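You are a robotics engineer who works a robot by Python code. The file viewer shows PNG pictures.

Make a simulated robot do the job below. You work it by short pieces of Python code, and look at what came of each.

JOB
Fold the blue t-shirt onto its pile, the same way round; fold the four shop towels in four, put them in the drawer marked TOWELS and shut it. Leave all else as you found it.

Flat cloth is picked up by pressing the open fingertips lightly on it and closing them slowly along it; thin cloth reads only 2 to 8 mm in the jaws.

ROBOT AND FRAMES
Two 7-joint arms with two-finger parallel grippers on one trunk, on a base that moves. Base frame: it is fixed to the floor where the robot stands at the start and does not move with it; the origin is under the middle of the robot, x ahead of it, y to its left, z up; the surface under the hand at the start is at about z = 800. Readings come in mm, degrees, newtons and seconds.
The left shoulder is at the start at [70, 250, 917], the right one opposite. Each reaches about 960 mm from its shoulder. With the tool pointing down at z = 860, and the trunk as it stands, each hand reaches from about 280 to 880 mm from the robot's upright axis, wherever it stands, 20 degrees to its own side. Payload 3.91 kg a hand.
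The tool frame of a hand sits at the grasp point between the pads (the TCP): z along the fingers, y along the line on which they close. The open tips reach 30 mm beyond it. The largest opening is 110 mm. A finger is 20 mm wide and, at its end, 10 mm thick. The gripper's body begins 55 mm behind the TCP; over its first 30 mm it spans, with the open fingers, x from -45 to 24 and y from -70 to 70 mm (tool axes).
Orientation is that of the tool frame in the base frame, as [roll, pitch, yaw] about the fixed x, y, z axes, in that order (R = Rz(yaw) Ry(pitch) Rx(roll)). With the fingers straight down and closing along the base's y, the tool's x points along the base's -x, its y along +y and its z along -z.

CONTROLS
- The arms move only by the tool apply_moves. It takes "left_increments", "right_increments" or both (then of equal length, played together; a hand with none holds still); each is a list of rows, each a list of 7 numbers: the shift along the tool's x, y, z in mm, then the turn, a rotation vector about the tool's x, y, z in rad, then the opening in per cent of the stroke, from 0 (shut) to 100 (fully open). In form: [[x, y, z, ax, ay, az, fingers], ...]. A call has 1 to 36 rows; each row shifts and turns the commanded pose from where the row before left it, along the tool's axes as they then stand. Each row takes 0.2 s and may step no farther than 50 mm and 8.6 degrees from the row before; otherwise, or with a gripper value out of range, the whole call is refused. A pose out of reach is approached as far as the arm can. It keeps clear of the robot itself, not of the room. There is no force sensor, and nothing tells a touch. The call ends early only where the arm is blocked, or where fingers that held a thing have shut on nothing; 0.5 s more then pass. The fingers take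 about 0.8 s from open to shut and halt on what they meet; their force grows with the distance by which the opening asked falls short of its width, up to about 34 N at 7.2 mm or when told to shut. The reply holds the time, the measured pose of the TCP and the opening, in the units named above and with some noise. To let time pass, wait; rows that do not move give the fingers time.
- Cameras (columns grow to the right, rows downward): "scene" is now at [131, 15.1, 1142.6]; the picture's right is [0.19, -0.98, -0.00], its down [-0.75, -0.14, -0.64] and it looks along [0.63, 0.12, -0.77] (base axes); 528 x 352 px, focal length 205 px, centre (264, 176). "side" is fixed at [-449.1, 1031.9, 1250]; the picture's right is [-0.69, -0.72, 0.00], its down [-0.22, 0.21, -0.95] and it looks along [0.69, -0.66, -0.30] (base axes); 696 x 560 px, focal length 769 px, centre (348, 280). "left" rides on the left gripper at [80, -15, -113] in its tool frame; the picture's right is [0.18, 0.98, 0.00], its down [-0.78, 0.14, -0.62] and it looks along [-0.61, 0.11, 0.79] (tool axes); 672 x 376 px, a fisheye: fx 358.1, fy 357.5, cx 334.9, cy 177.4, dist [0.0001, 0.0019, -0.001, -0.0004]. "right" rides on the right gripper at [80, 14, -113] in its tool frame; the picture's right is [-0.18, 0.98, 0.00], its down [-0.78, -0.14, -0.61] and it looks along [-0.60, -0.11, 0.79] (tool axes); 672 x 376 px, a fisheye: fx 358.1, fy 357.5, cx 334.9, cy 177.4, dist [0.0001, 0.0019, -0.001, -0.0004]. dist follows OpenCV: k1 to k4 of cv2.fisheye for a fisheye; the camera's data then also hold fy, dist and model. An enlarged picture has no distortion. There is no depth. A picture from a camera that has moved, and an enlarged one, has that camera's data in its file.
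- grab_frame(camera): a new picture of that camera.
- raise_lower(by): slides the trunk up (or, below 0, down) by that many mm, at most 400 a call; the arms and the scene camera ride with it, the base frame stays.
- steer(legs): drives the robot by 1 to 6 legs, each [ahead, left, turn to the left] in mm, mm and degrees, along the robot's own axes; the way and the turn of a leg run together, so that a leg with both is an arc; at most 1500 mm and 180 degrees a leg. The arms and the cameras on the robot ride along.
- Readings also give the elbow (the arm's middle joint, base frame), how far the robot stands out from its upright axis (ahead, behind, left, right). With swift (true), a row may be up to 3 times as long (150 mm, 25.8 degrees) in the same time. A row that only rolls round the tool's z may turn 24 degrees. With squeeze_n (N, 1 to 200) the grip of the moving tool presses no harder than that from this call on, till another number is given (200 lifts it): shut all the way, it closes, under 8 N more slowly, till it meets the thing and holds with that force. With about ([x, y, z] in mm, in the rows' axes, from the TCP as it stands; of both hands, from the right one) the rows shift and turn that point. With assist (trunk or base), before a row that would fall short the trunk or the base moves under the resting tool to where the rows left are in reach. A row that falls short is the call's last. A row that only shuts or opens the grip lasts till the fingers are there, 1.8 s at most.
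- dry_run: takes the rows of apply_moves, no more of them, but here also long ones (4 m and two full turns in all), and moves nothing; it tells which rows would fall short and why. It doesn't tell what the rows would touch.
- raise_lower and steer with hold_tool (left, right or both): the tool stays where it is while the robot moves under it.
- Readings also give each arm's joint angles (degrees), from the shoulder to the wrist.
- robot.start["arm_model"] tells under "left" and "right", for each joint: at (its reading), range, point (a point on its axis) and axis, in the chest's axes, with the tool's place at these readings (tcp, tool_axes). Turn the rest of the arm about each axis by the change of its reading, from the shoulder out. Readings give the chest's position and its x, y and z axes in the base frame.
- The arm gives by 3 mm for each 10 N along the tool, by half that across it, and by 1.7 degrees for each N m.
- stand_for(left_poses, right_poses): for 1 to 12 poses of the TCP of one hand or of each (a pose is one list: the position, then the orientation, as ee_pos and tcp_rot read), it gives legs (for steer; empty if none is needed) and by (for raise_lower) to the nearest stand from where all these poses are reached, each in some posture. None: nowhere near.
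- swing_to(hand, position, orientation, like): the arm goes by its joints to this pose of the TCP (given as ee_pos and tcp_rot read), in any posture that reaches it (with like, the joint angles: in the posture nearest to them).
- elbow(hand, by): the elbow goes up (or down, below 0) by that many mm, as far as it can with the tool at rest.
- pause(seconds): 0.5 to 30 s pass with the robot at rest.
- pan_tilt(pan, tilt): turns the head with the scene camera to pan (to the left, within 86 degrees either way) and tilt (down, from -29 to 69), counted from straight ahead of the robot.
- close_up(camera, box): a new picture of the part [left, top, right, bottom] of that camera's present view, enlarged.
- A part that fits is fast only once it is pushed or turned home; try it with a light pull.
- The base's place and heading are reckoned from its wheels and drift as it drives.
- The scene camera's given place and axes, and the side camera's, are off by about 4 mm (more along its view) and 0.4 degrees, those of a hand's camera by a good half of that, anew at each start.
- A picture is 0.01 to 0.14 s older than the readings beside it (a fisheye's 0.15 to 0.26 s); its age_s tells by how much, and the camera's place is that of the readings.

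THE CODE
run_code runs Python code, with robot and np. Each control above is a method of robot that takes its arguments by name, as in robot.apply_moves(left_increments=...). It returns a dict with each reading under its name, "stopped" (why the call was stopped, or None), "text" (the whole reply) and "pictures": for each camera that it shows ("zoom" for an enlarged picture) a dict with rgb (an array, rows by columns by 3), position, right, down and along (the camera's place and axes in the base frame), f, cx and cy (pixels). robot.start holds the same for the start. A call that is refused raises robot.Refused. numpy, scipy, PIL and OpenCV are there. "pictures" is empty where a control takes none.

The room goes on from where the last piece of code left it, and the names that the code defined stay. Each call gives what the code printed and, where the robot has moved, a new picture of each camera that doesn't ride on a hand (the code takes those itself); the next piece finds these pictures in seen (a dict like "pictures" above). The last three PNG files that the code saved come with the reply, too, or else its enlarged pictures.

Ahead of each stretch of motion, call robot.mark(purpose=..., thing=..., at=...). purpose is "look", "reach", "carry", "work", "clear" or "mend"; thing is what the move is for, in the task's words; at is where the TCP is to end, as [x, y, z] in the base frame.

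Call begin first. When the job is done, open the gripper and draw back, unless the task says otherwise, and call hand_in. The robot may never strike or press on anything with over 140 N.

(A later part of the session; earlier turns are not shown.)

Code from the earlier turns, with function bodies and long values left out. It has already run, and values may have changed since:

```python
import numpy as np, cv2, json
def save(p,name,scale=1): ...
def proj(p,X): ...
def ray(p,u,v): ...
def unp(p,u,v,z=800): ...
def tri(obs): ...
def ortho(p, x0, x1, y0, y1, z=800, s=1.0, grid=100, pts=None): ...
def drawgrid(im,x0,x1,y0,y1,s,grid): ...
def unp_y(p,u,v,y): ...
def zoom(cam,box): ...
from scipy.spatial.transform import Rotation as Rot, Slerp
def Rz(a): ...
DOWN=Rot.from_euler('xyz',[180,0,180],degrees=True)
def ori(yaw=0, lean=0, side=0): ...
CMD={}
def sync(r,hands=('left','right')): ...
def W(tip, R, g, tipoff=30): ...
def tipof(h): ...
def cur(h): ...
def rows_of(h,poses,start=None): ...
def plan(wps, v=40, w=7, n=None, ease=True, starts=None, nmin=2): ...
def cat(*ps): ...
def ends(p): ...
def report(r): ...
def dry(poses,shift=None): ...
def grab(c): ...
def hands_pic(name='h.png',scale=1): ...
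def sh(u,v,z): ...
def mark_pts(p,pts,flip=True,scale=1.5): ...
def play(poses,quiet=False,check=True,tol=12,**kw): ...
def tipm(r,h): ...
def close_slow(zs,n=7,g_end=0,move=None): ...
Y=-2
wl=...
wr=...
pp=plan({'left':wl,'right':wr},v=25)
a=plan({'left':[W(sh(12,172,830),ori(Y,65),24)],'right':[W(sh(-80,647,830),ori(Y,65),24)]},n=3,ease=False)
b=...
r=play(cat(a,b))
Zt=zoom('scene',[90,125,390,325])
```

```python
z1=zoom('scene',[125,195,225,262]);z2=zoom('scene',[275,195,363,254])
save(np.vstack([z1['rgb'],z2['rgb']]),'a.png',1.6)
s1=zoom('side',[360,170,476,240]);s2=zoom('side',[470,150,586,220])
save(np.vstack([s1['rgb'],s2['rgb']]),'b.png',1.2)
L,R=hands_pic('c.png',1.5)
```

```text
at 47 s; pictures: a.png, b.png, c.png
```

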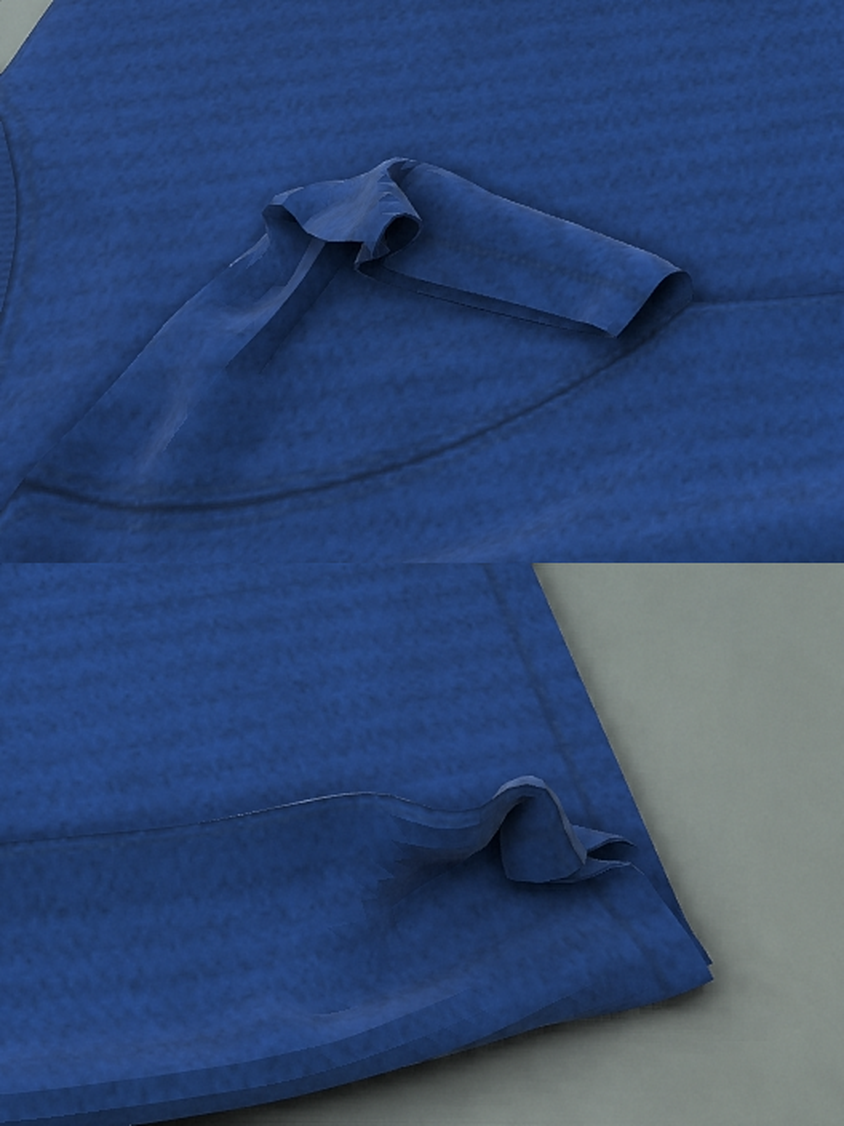

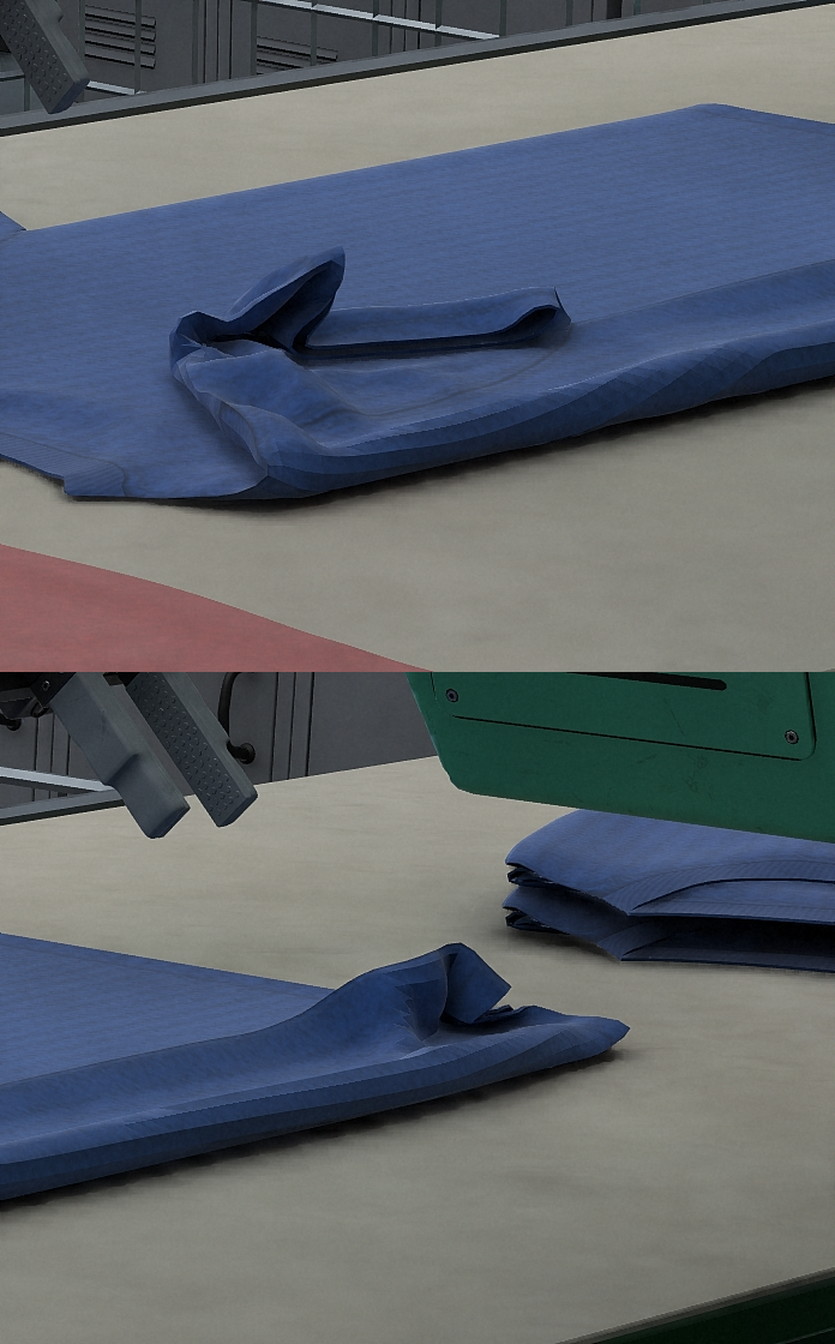

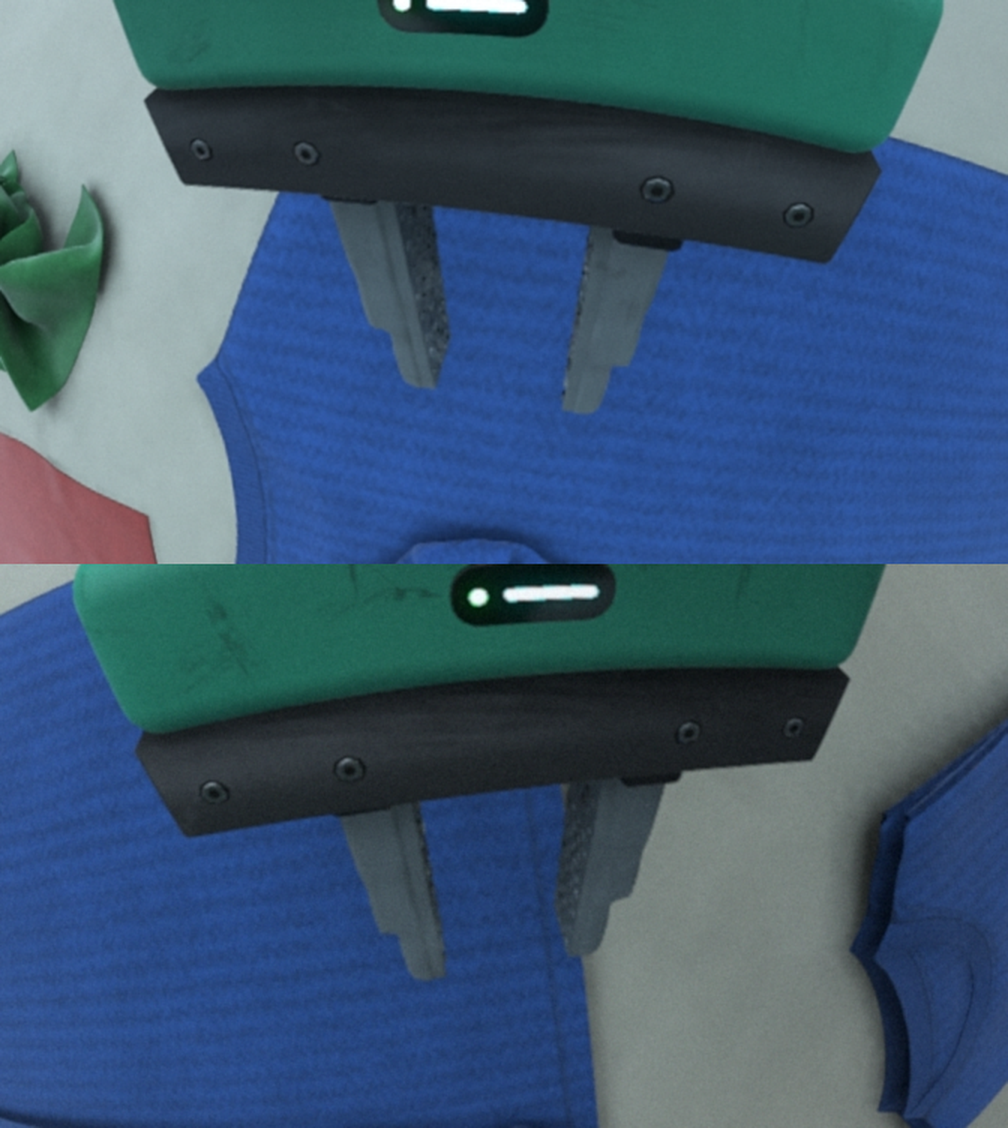

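```python
robot.mark(purpose='work',thing='blue t-shirt, stroke the near flap flat',at=W([975,-425,812],ori(Y,10),76)[0].tolist())
a=plan({'left':[W([860,-420,880],ori(Y,20),70),W([800,-421,850],ori(Y,10),76),W([792,-421,814],ori(Y,10),76)],
        'right':[W([790,-875,880],ori(Y,20),16),W([742,-877,850],ori(Y,10),14),W([738,-877,820],ori(Y,10),14)]},v=35)
b=plan({'left':[W([815,-421,810],ori(Y,10),76),W([965,-425,810],ori(Y,10),76),W([1020,-420,850],ori(Y,10),60)],
        'right':[W([752,-877,815],ori(Y,10),14),W([850,-882,813],ori(Y,10),14),W([905,-880,850],ori(Y,10),30)]},v=18,starts=ends(a))
r=play(cat(a,b))
Zt=zoom('scene',[90,125,390,325]);save(zoom('side',[320,130,580,260]),'b.png',1.5)
save(ortho(Zt,650,1300,-1000,-150,z=808,s=1.2,grid=50,pts=[sh(-136,v,0) for v in (30,200,400,600,700)]),'c.png')
```

```text
left tip [1020.3 -420.9  849.7] err [ 0.4 -0.8 -0.3] rot err 0.1 w 59.1 q [98, 37, -117, 90, 105, -74, 49] elb [835, -155, 1206]
right tip [ 905.1 -880.6  849.3] err [ 0.2 -0.6 -0.7] rot err 0.3 w 28.6 q [95, 49, -111, 109, 96, -78, 56] elb [729, -1165, 1181]
at 52 s; pictures: scene, side, b.png, c.png
```

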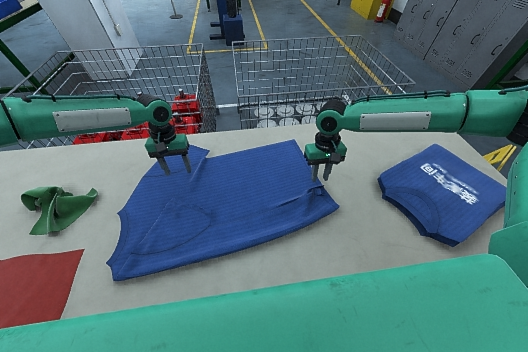

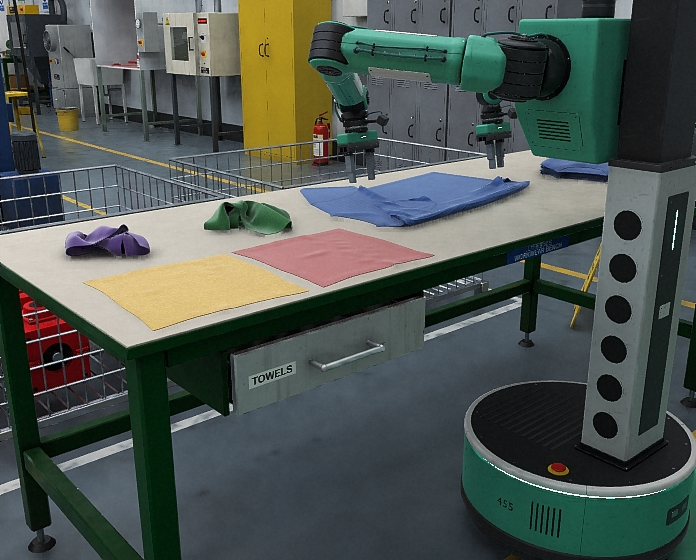

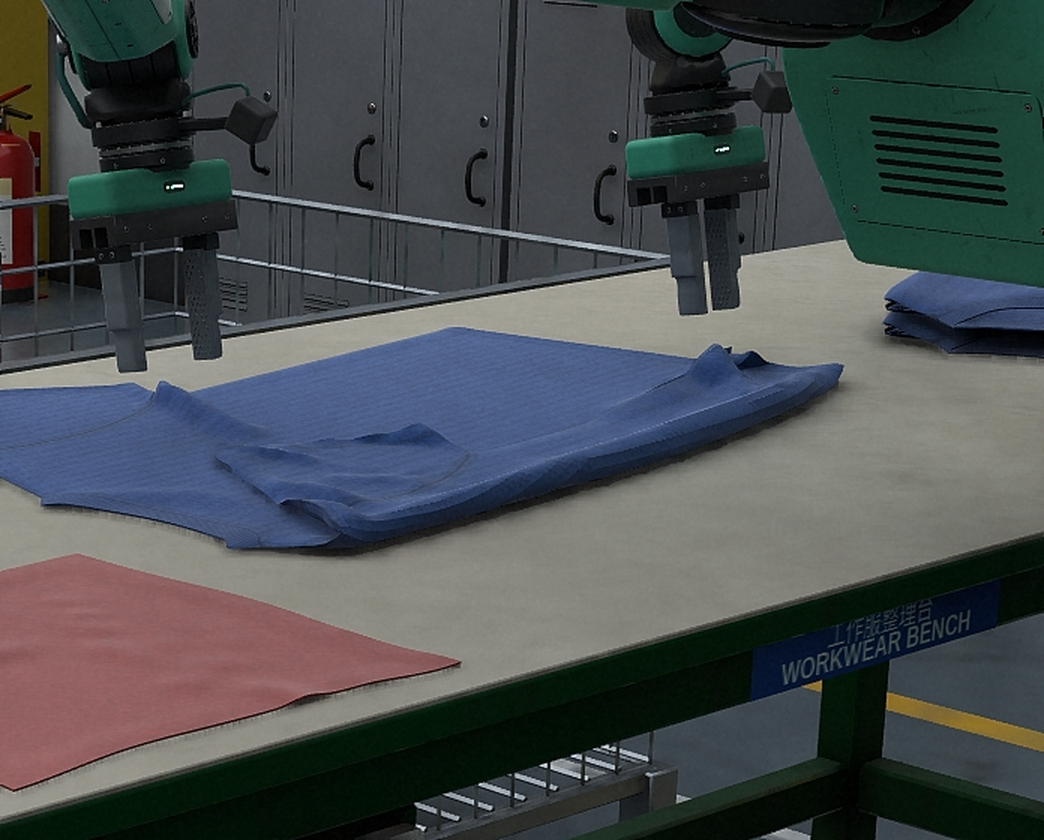

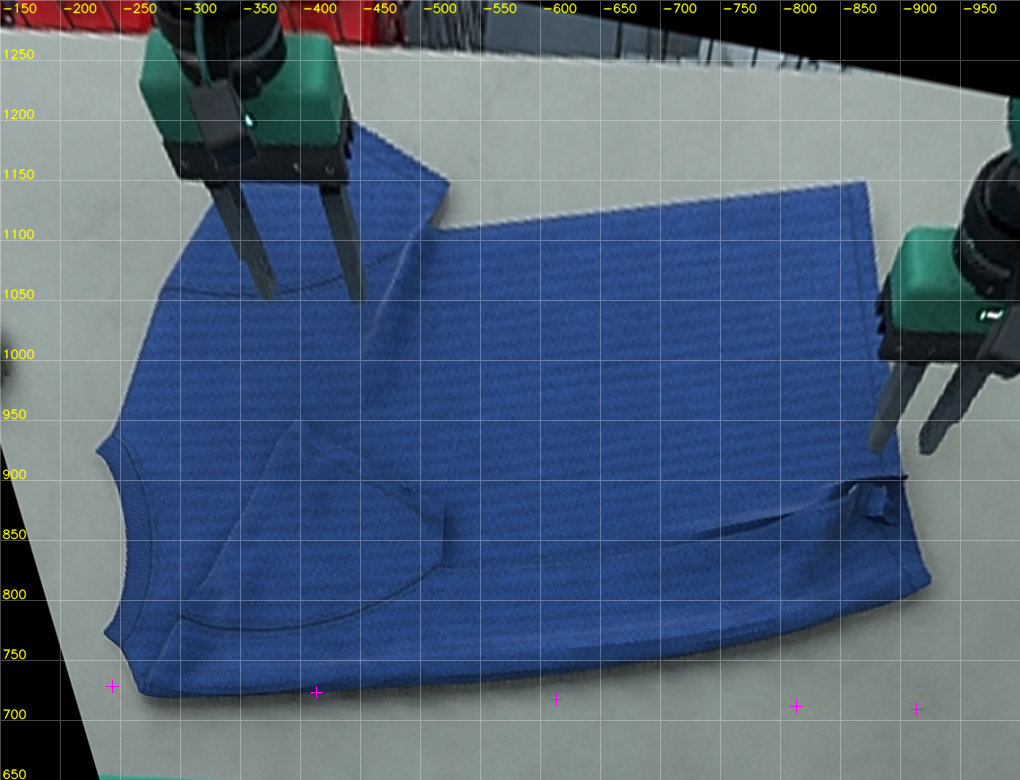

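```python
z2=zoom('scene',[265,165,353,224])
save(z2,'a.png',2)
s2=zoom('side',[440,150,556,220])
save(s2,'b.png',1.5)
R=grab('right');save(np.hstack([ortho(z2,760,960,-960,-760,z=808,s=3,grid=20),ortho(R,760,960,-960,-760,z=808,s=3,grid=20)]),'c.png')
```

```text
at 52 s; pictures: a.png, b.png, c.png
```

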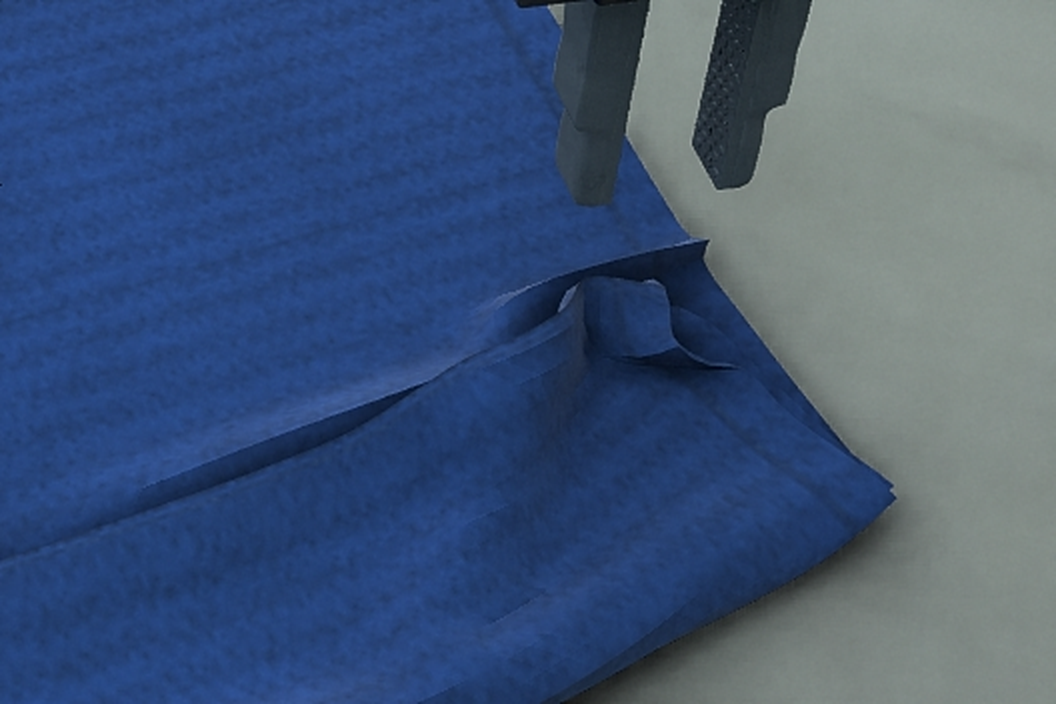

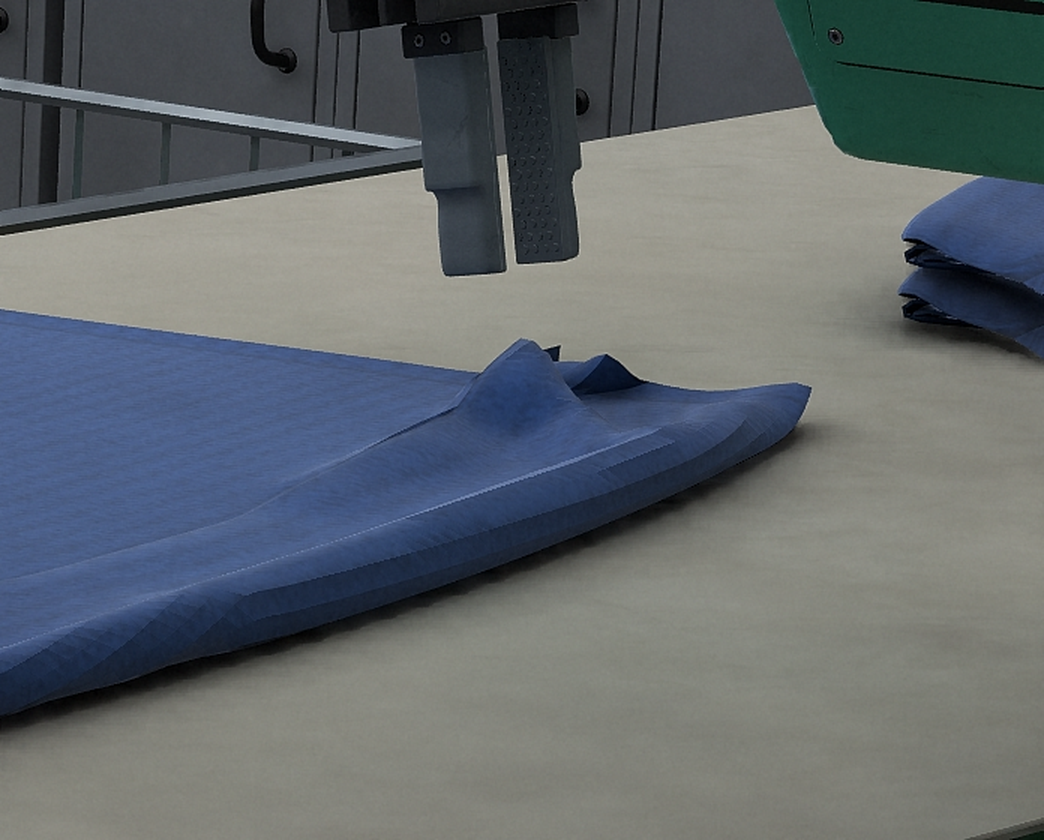

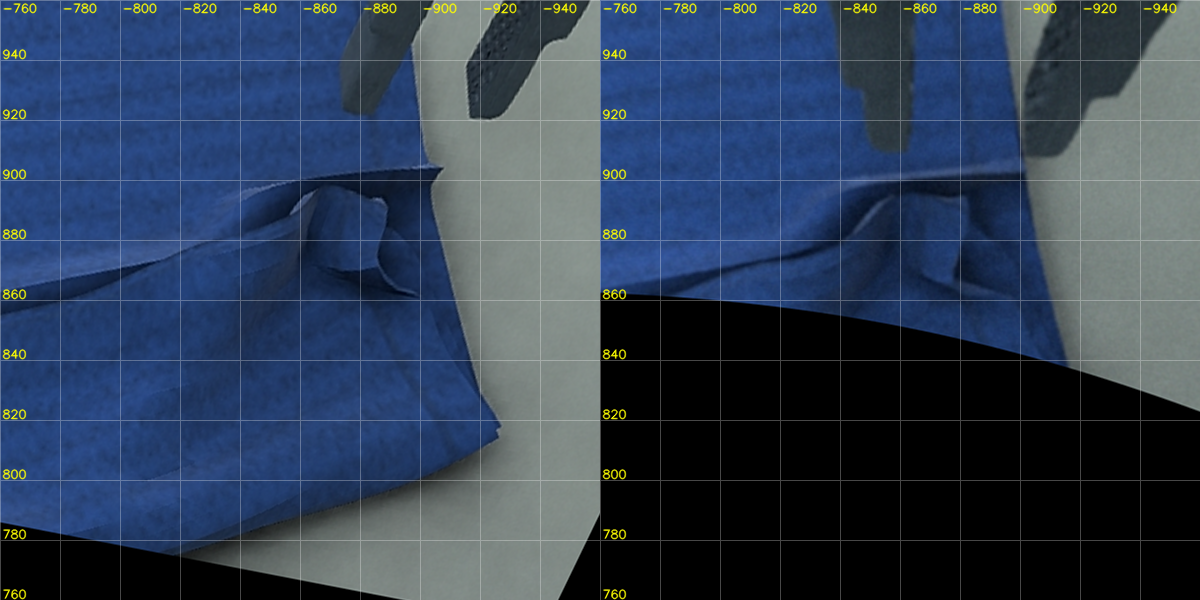

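```python
def ori2(yaw,az=0,tilt=0):
    # wrist leans by tilt toward azimuth az (degrees, base frame)
    ax=np.array([-np.sin(np.radians(az)),np.cos(np.radians(az)),0])
    return Rot.from_rotvec(ax*np.radians(tilt))*Rz(yaw)*DOWN
robot.mark(purpose='mend',thing='blue t-shirt, draw the hem end straight',at=W([745,-890,806],ori2(40),0)[0].tolist())
a=plan({'left':[W([1080,-380,870],ori2(-25),45),W([1120,-350,875],ori2(-50),34),W([1130,-345,875],ori2(-58),34)],
        'right':[W([850,-880,855],ori2(20),10),W([830,-882,832],ori2(40),0),W([830,-882,812],ori2(42),0)]},v=25)
b=plan({'left':[W([1133,-343,875],ori2(-62),34)],'right':[W([830,-882,806.5],ori2(42),0)]},n=1,starts=ends(a))
r=play(cat(a,b))
if tipm(r,'right')[2]-tipof('right')[2]>0.3:
    r=play(plan({'left':[W([1150,-335,870],ori2(-88),34)],'right':[W([745,-893,806.5],ori2(38),0)]},v=15))
Zt=zoom('scene',[90,125,390,325]);save(zoom('side',[320,130,580,260]),'b.png',1.5)
save(ortho(Zt,650,1300,-1000,-150,z=806,s=1.2,grid=50),'c.png')
```

```text
left tip [1132.7 -343.4  874.6] err [-0.1 -0.4 -0.4] rot err 0.4 w 34.0 q [96, 38, -112, 74, 100, -74, -25] elb [831, -147, 1196]
right tip [ 830.5 -882.1  807.6] err [ 0.5 -0.1  1.1] rot err 0.2 w 0.0 q [92, 56, -117, 126, 75, -69, 27] elb [688, -1197, 1167]
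left tip [1150.  -335.5  869.6] err [ 0.2 -0.5 -0.4] rot err 0.4 w 34.0 q [94, 37, -110, 69, 100, -75, -54] elb [837, -155, 1186]
right tip [ 745.5 -894.   807.3] err [ 0.6 -1.2  0.8] rot err 0.4 w 0.0 q [91, 65, -121, 139, 67, -70, 37] elb [636, -1225, 1159]
at 57 s; pictures: scene, side, b.png, c.png
```

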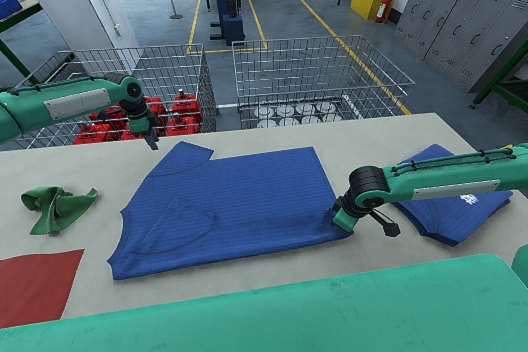

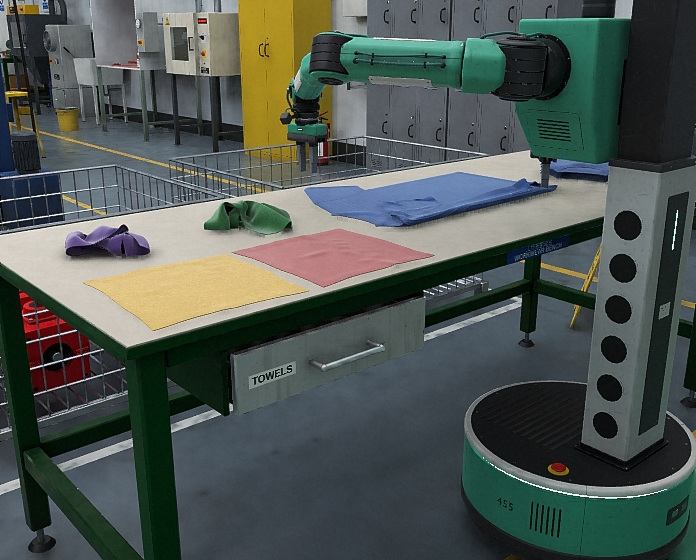

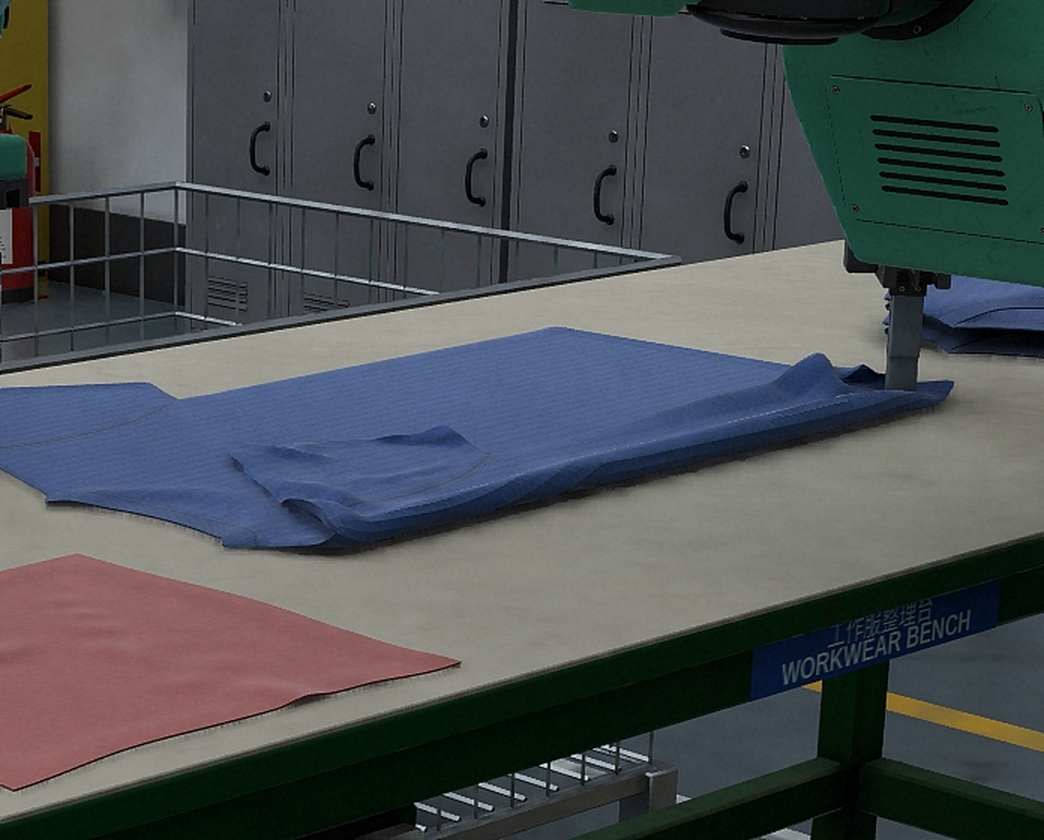

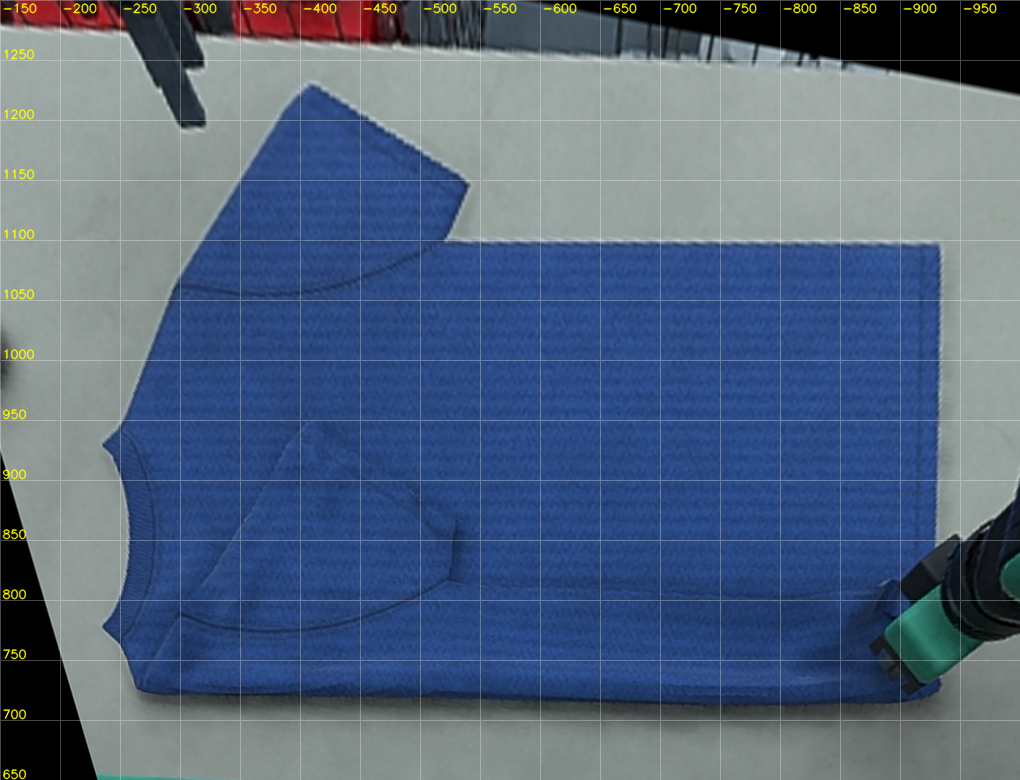

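```python
robot.mark(purpose='reach',thing='blue t-shirt, far sleeve and hem corner',at=[1195,-412,832])
a=plan({'left':[W([1155,-345,868],ori2(-90),34),W([1175,-385,850],ori2(-90),34),W([1190,-408,835],ori2(-90),34),W([1195,-412,818],ori2(-90),34)],
        'right':[W([752,-893,850],ori2(42),6),W([950,-910,870],ori2(75),26),W([1060,-919,845],ori2(90),30),W([1073,-920,820],ori2(90),30)]},v=38)
r=play(a)
L,R=hands_pic('a.png',1.5)
a=ortho(L,1100,1280,-500,-320,z=803,s=3,grid=20);b=ortho(R,980,1160,-1000,-820,z=805,s=3,grid=20)
save(np.hstack([a,b]),'b.png')
```

```text
left tip [1194.6 -412.9  817.4] err [-0.4 -1.  -0.6] rot err 0.1 w 34.0 q [88, 23, -109, 53, 101, -73, -58] elb [877, -244, 1146]
right tip [1073.1 -921.   819.1] err [ 0.3 -1.  -0.9] rot err 0.3 w 31.1 q [91, 39, -111, 80, 94, -70, -53] elb [779, -1115, 1165]
at 60 s; pictures: scene, side, a.png, b.png
```

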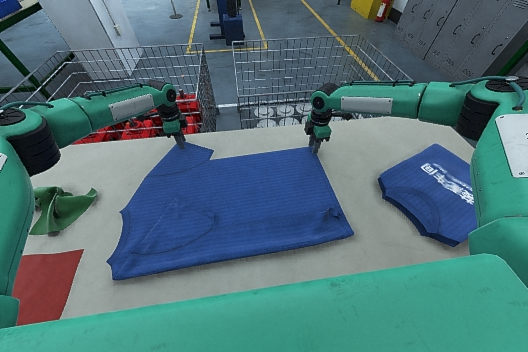

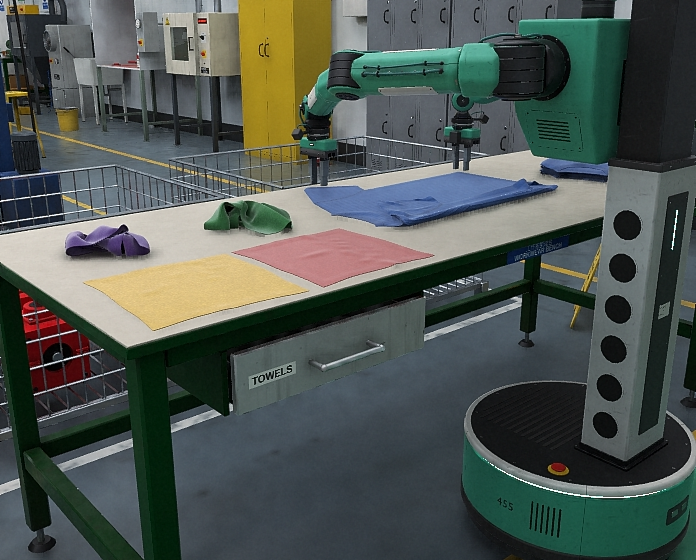

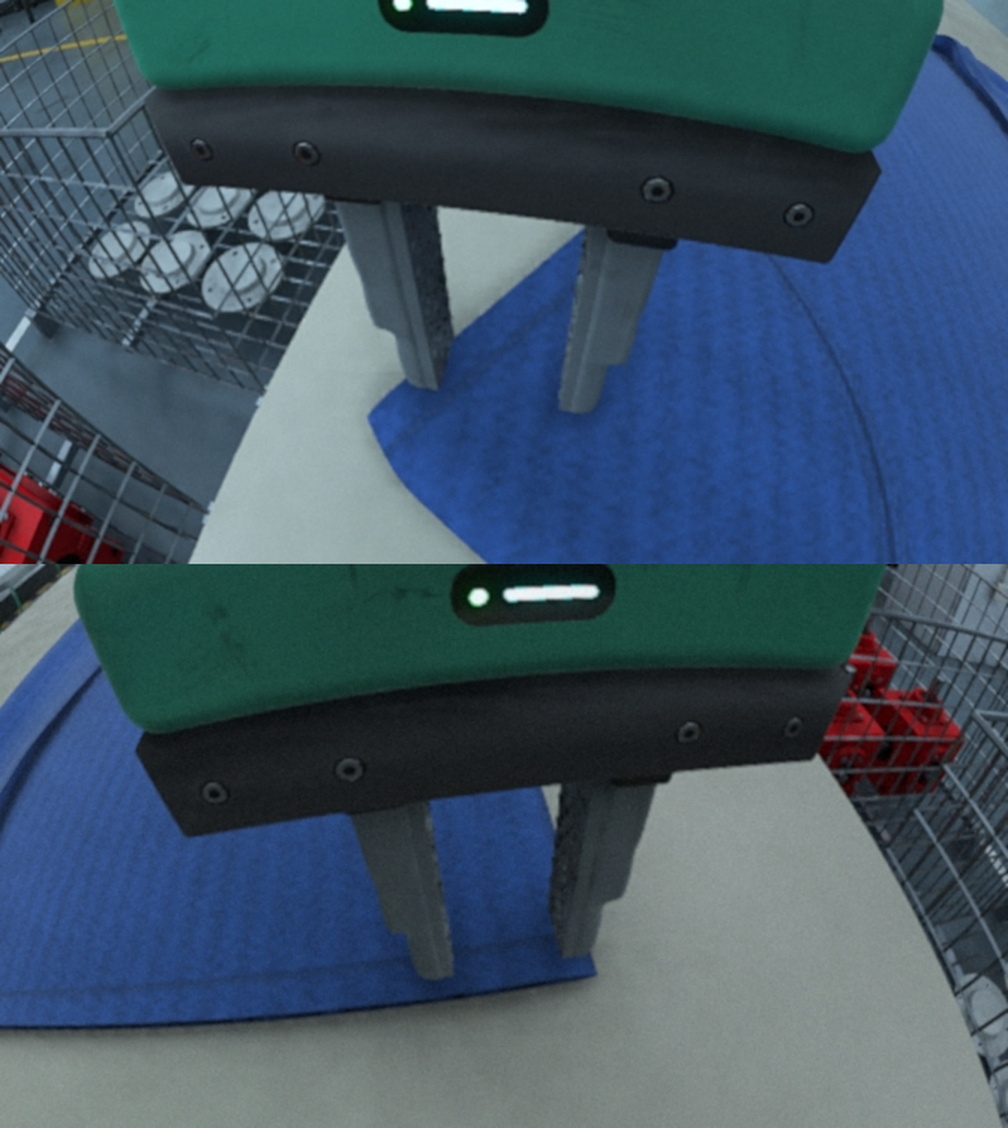

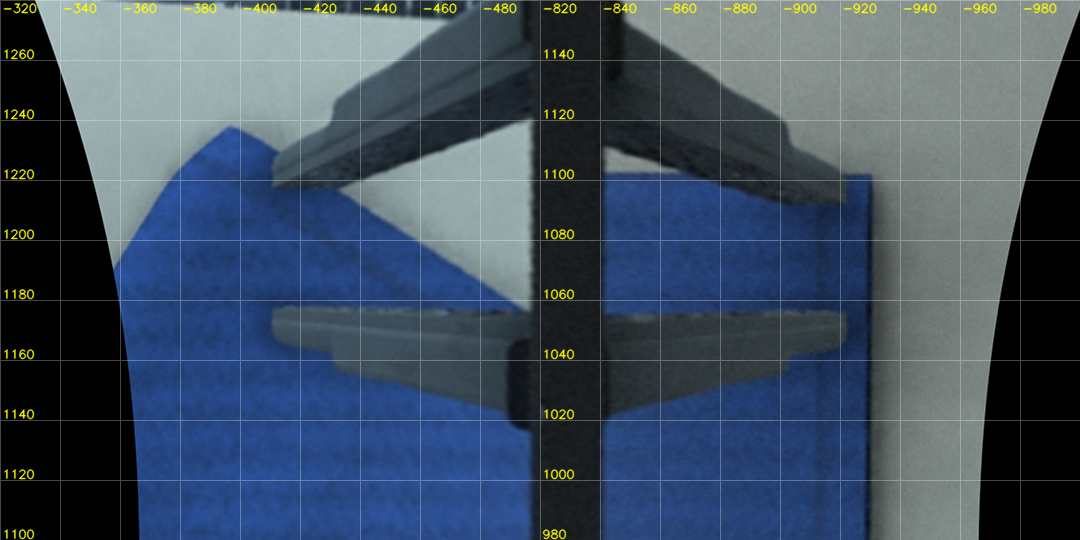

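```python
def touch(tg,press=1.5,v=8,maxit=4,zmin=790):
    # tg: {hand:(x,y,zguess,R,g)}; go down until a light press shows; returns contact heights
    z={h:tg[h][2]-press for h in tg}
    r=play(plan({h:[W([*tg[h][:2],z[h]],tg[h][3],tg[h][4])] for h in tg},v=v),quiet=True)
    for it in range(maxit):
        need={h:tipm(r,h)[2]-z[h]<0.5 for h in tg}
        if not any(need.values()): break
        for h in tg:
            if need[h]: z[h]=max(z[h]-2.5,zmin)
        r=play(plan({h:[W([*tg[h][:2],z[h]],tg[h][3],tg[h][4])] for h in tg},n=1),quiet=True)
    report(r)
    return {h:tipm(r,h)[2] for h in tg}
c=touch({'left':(1204,-400,802,ori2(-90),34),'right':(1078,-918,805,ori2(90),30)})
print(c)
robot.mark(purpose='work',thing='blue t-shirt, pinch the far side',at=[1189,-400,832])
r=play(close_slow({h:c[h]-1.8 for h in c},n=6,move={'left':[-16,0,0],'right':[-14,0,0]}))
L,R=hands_pic('a.png',1.5)
Zt=zoom('scene',[90,125,390,325]);
save(ortho(Zt,650,1300,-1000,-150,z=806,s=1.2,grid=50),'c.png')
```

```text
left tip [1203.5 -401.7  802.6] err [-0.6 -1.7  2.1] rot err 0.1 w 34.0 q [86, 22, -110, 48, 102, -72, -62] elb [879, -252, 1136]
right tip [1078.5 -918.8  805.9] err [ 0.5 -0.7  2.4] rot err 0.1 w 30.0 q [90, 37, -112, 78, 95, -69, -54] elb [785, -1107, 1161]
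{'left': np.float64(802.6000456926014), 'right': np.float64(805.9000456926013)}
left tip [1188.5 -400.9  802.9] err [ 0.4 -1.   2.1] rot err 0.3 w 3.5 q [87, 24, -110, 54, 101, -71, -59] elb [874, -235, 1142]
right tip [1066.2 -918.2  806.2] err [ 2.2 -0.1  2.1] rot err 0.1 w 4.1 q [91, 39, -112, 81, 94, -68, -52] elb [778, -1115, 1163]
at 64 s; pictures: scene, side, a.png, c.png
```

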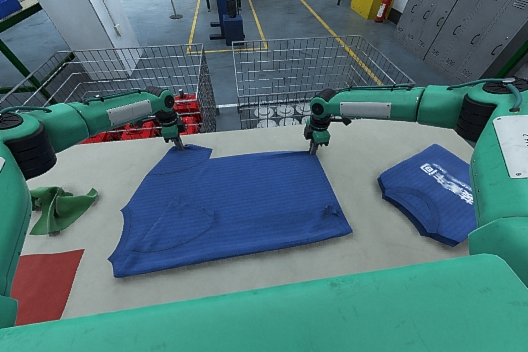

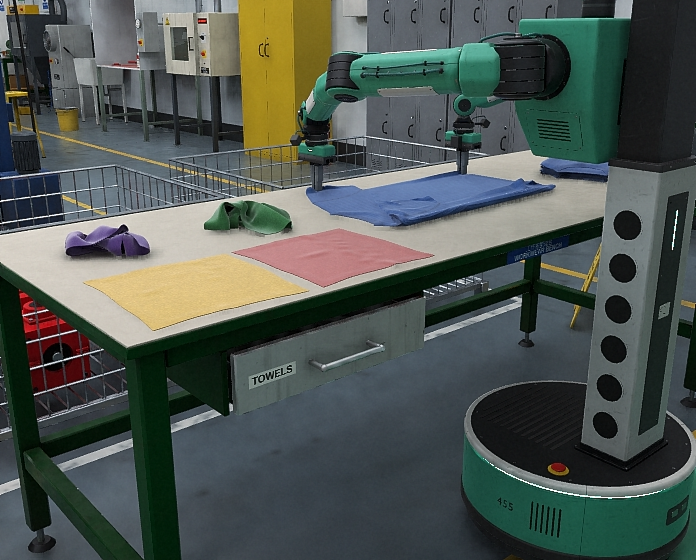

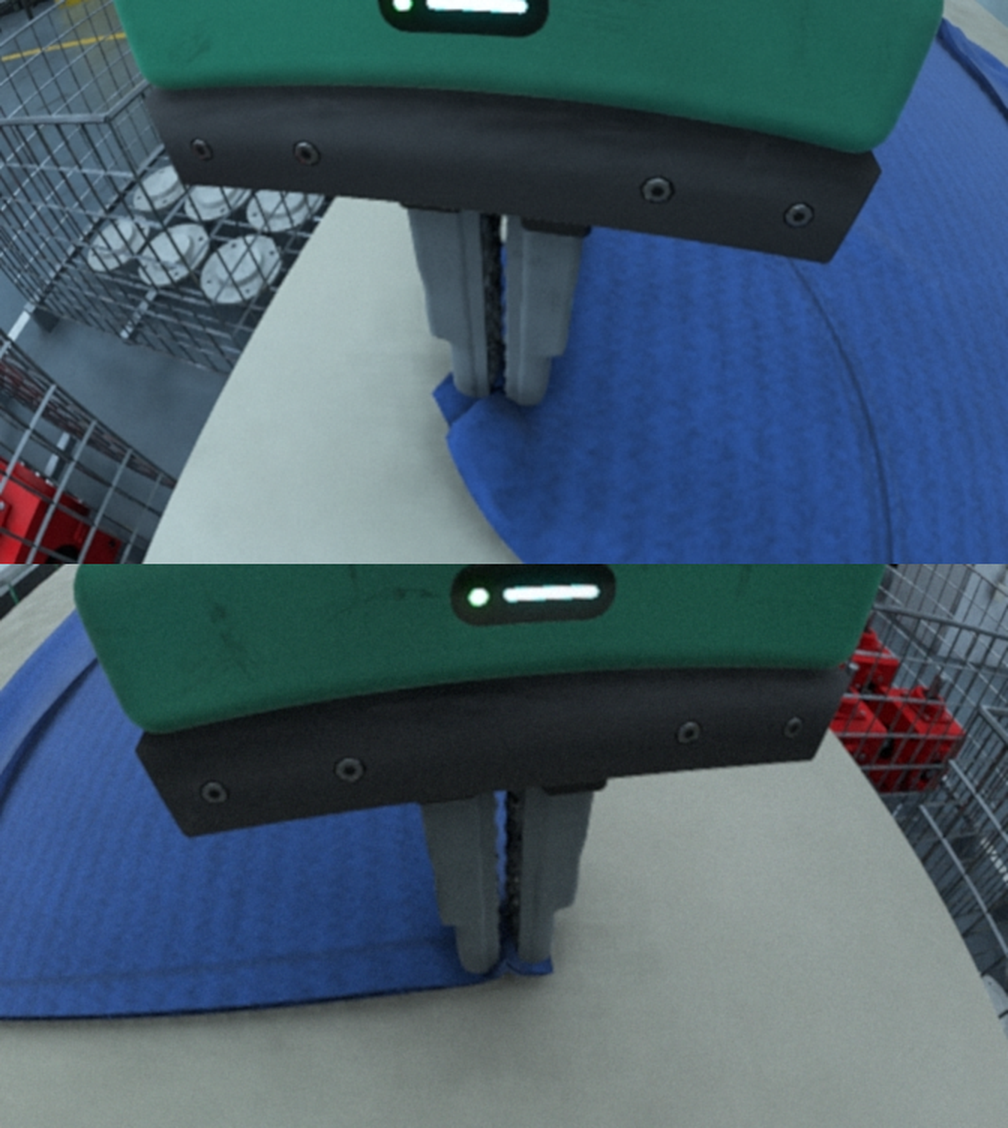

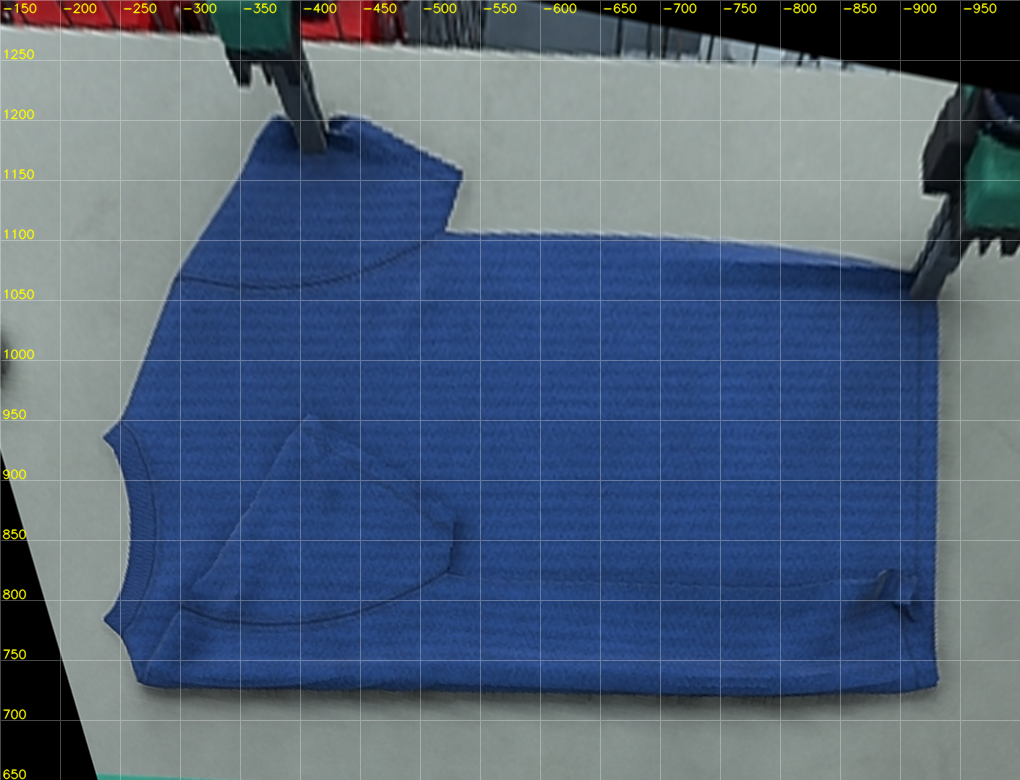

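```python
def lr(yl,yr,az,t): return ori2(yl,az,t),ori2(yr,az,t)
wl=[W([1160,-402,850],ori2(-90),0),W([1085,-404,925],ori2(-90,180,4),0),W([1010,-405,972],ori2(-90,180,8),0),W([935,-405,925],ori2(-90,180,14),0),W([868,-405,860],ori2(-90,180,19),0),W([836,-405,824],ori2(-90,180,20),0)]
wr=[W([1058,-917,826],ori2(90),0),W([1032,-916,852],ori2(90,180,6),0),W([1003,-916,868],ori2(90,180,14),0),W([978,-916,855],ori2(90,180,24),0),W([957,-917,836],ori2(90,180,32),0),W([946,-917,824],ori2(90,180,35),0)]
robot.mark(purpose='work',thing='blue t-shirt, fold the far side over',at=wl[-1][0].tolist())
r=play(plan({'left':wl,'right':wr},v=28))
L,R=hands_pic('a.png',1.5)
Zt=zoom('scene',[90,125,390,325]);save(zoom('side',[320,130,580,260]),'b.png',1.5)
save(ortho(Zt,650,1100,-1000,-150,z=808,s=1.3,grid=50,pts=[(994,-260),(993,-600),(992,-930)]),'c.png')
```

```text
left tip [ 835.4 -405.   823.8] err [-0.4 -0.1 -0.2] rot err 0.4 w 3.5 q [94, 54, -124, 141, 46, -71, 10] elb [760, -62, 1173]
right tip [ 946.2 -917.9  823.6] err [ 0.2 -0.9 -0.4] rot err 0.1 w 4.1 q [88, 62, -117, 126, 34, -58, -8] elb [653, -1217, 1151]
at 69 s; pictures: scene, side, a.png, b.png, c.png
```

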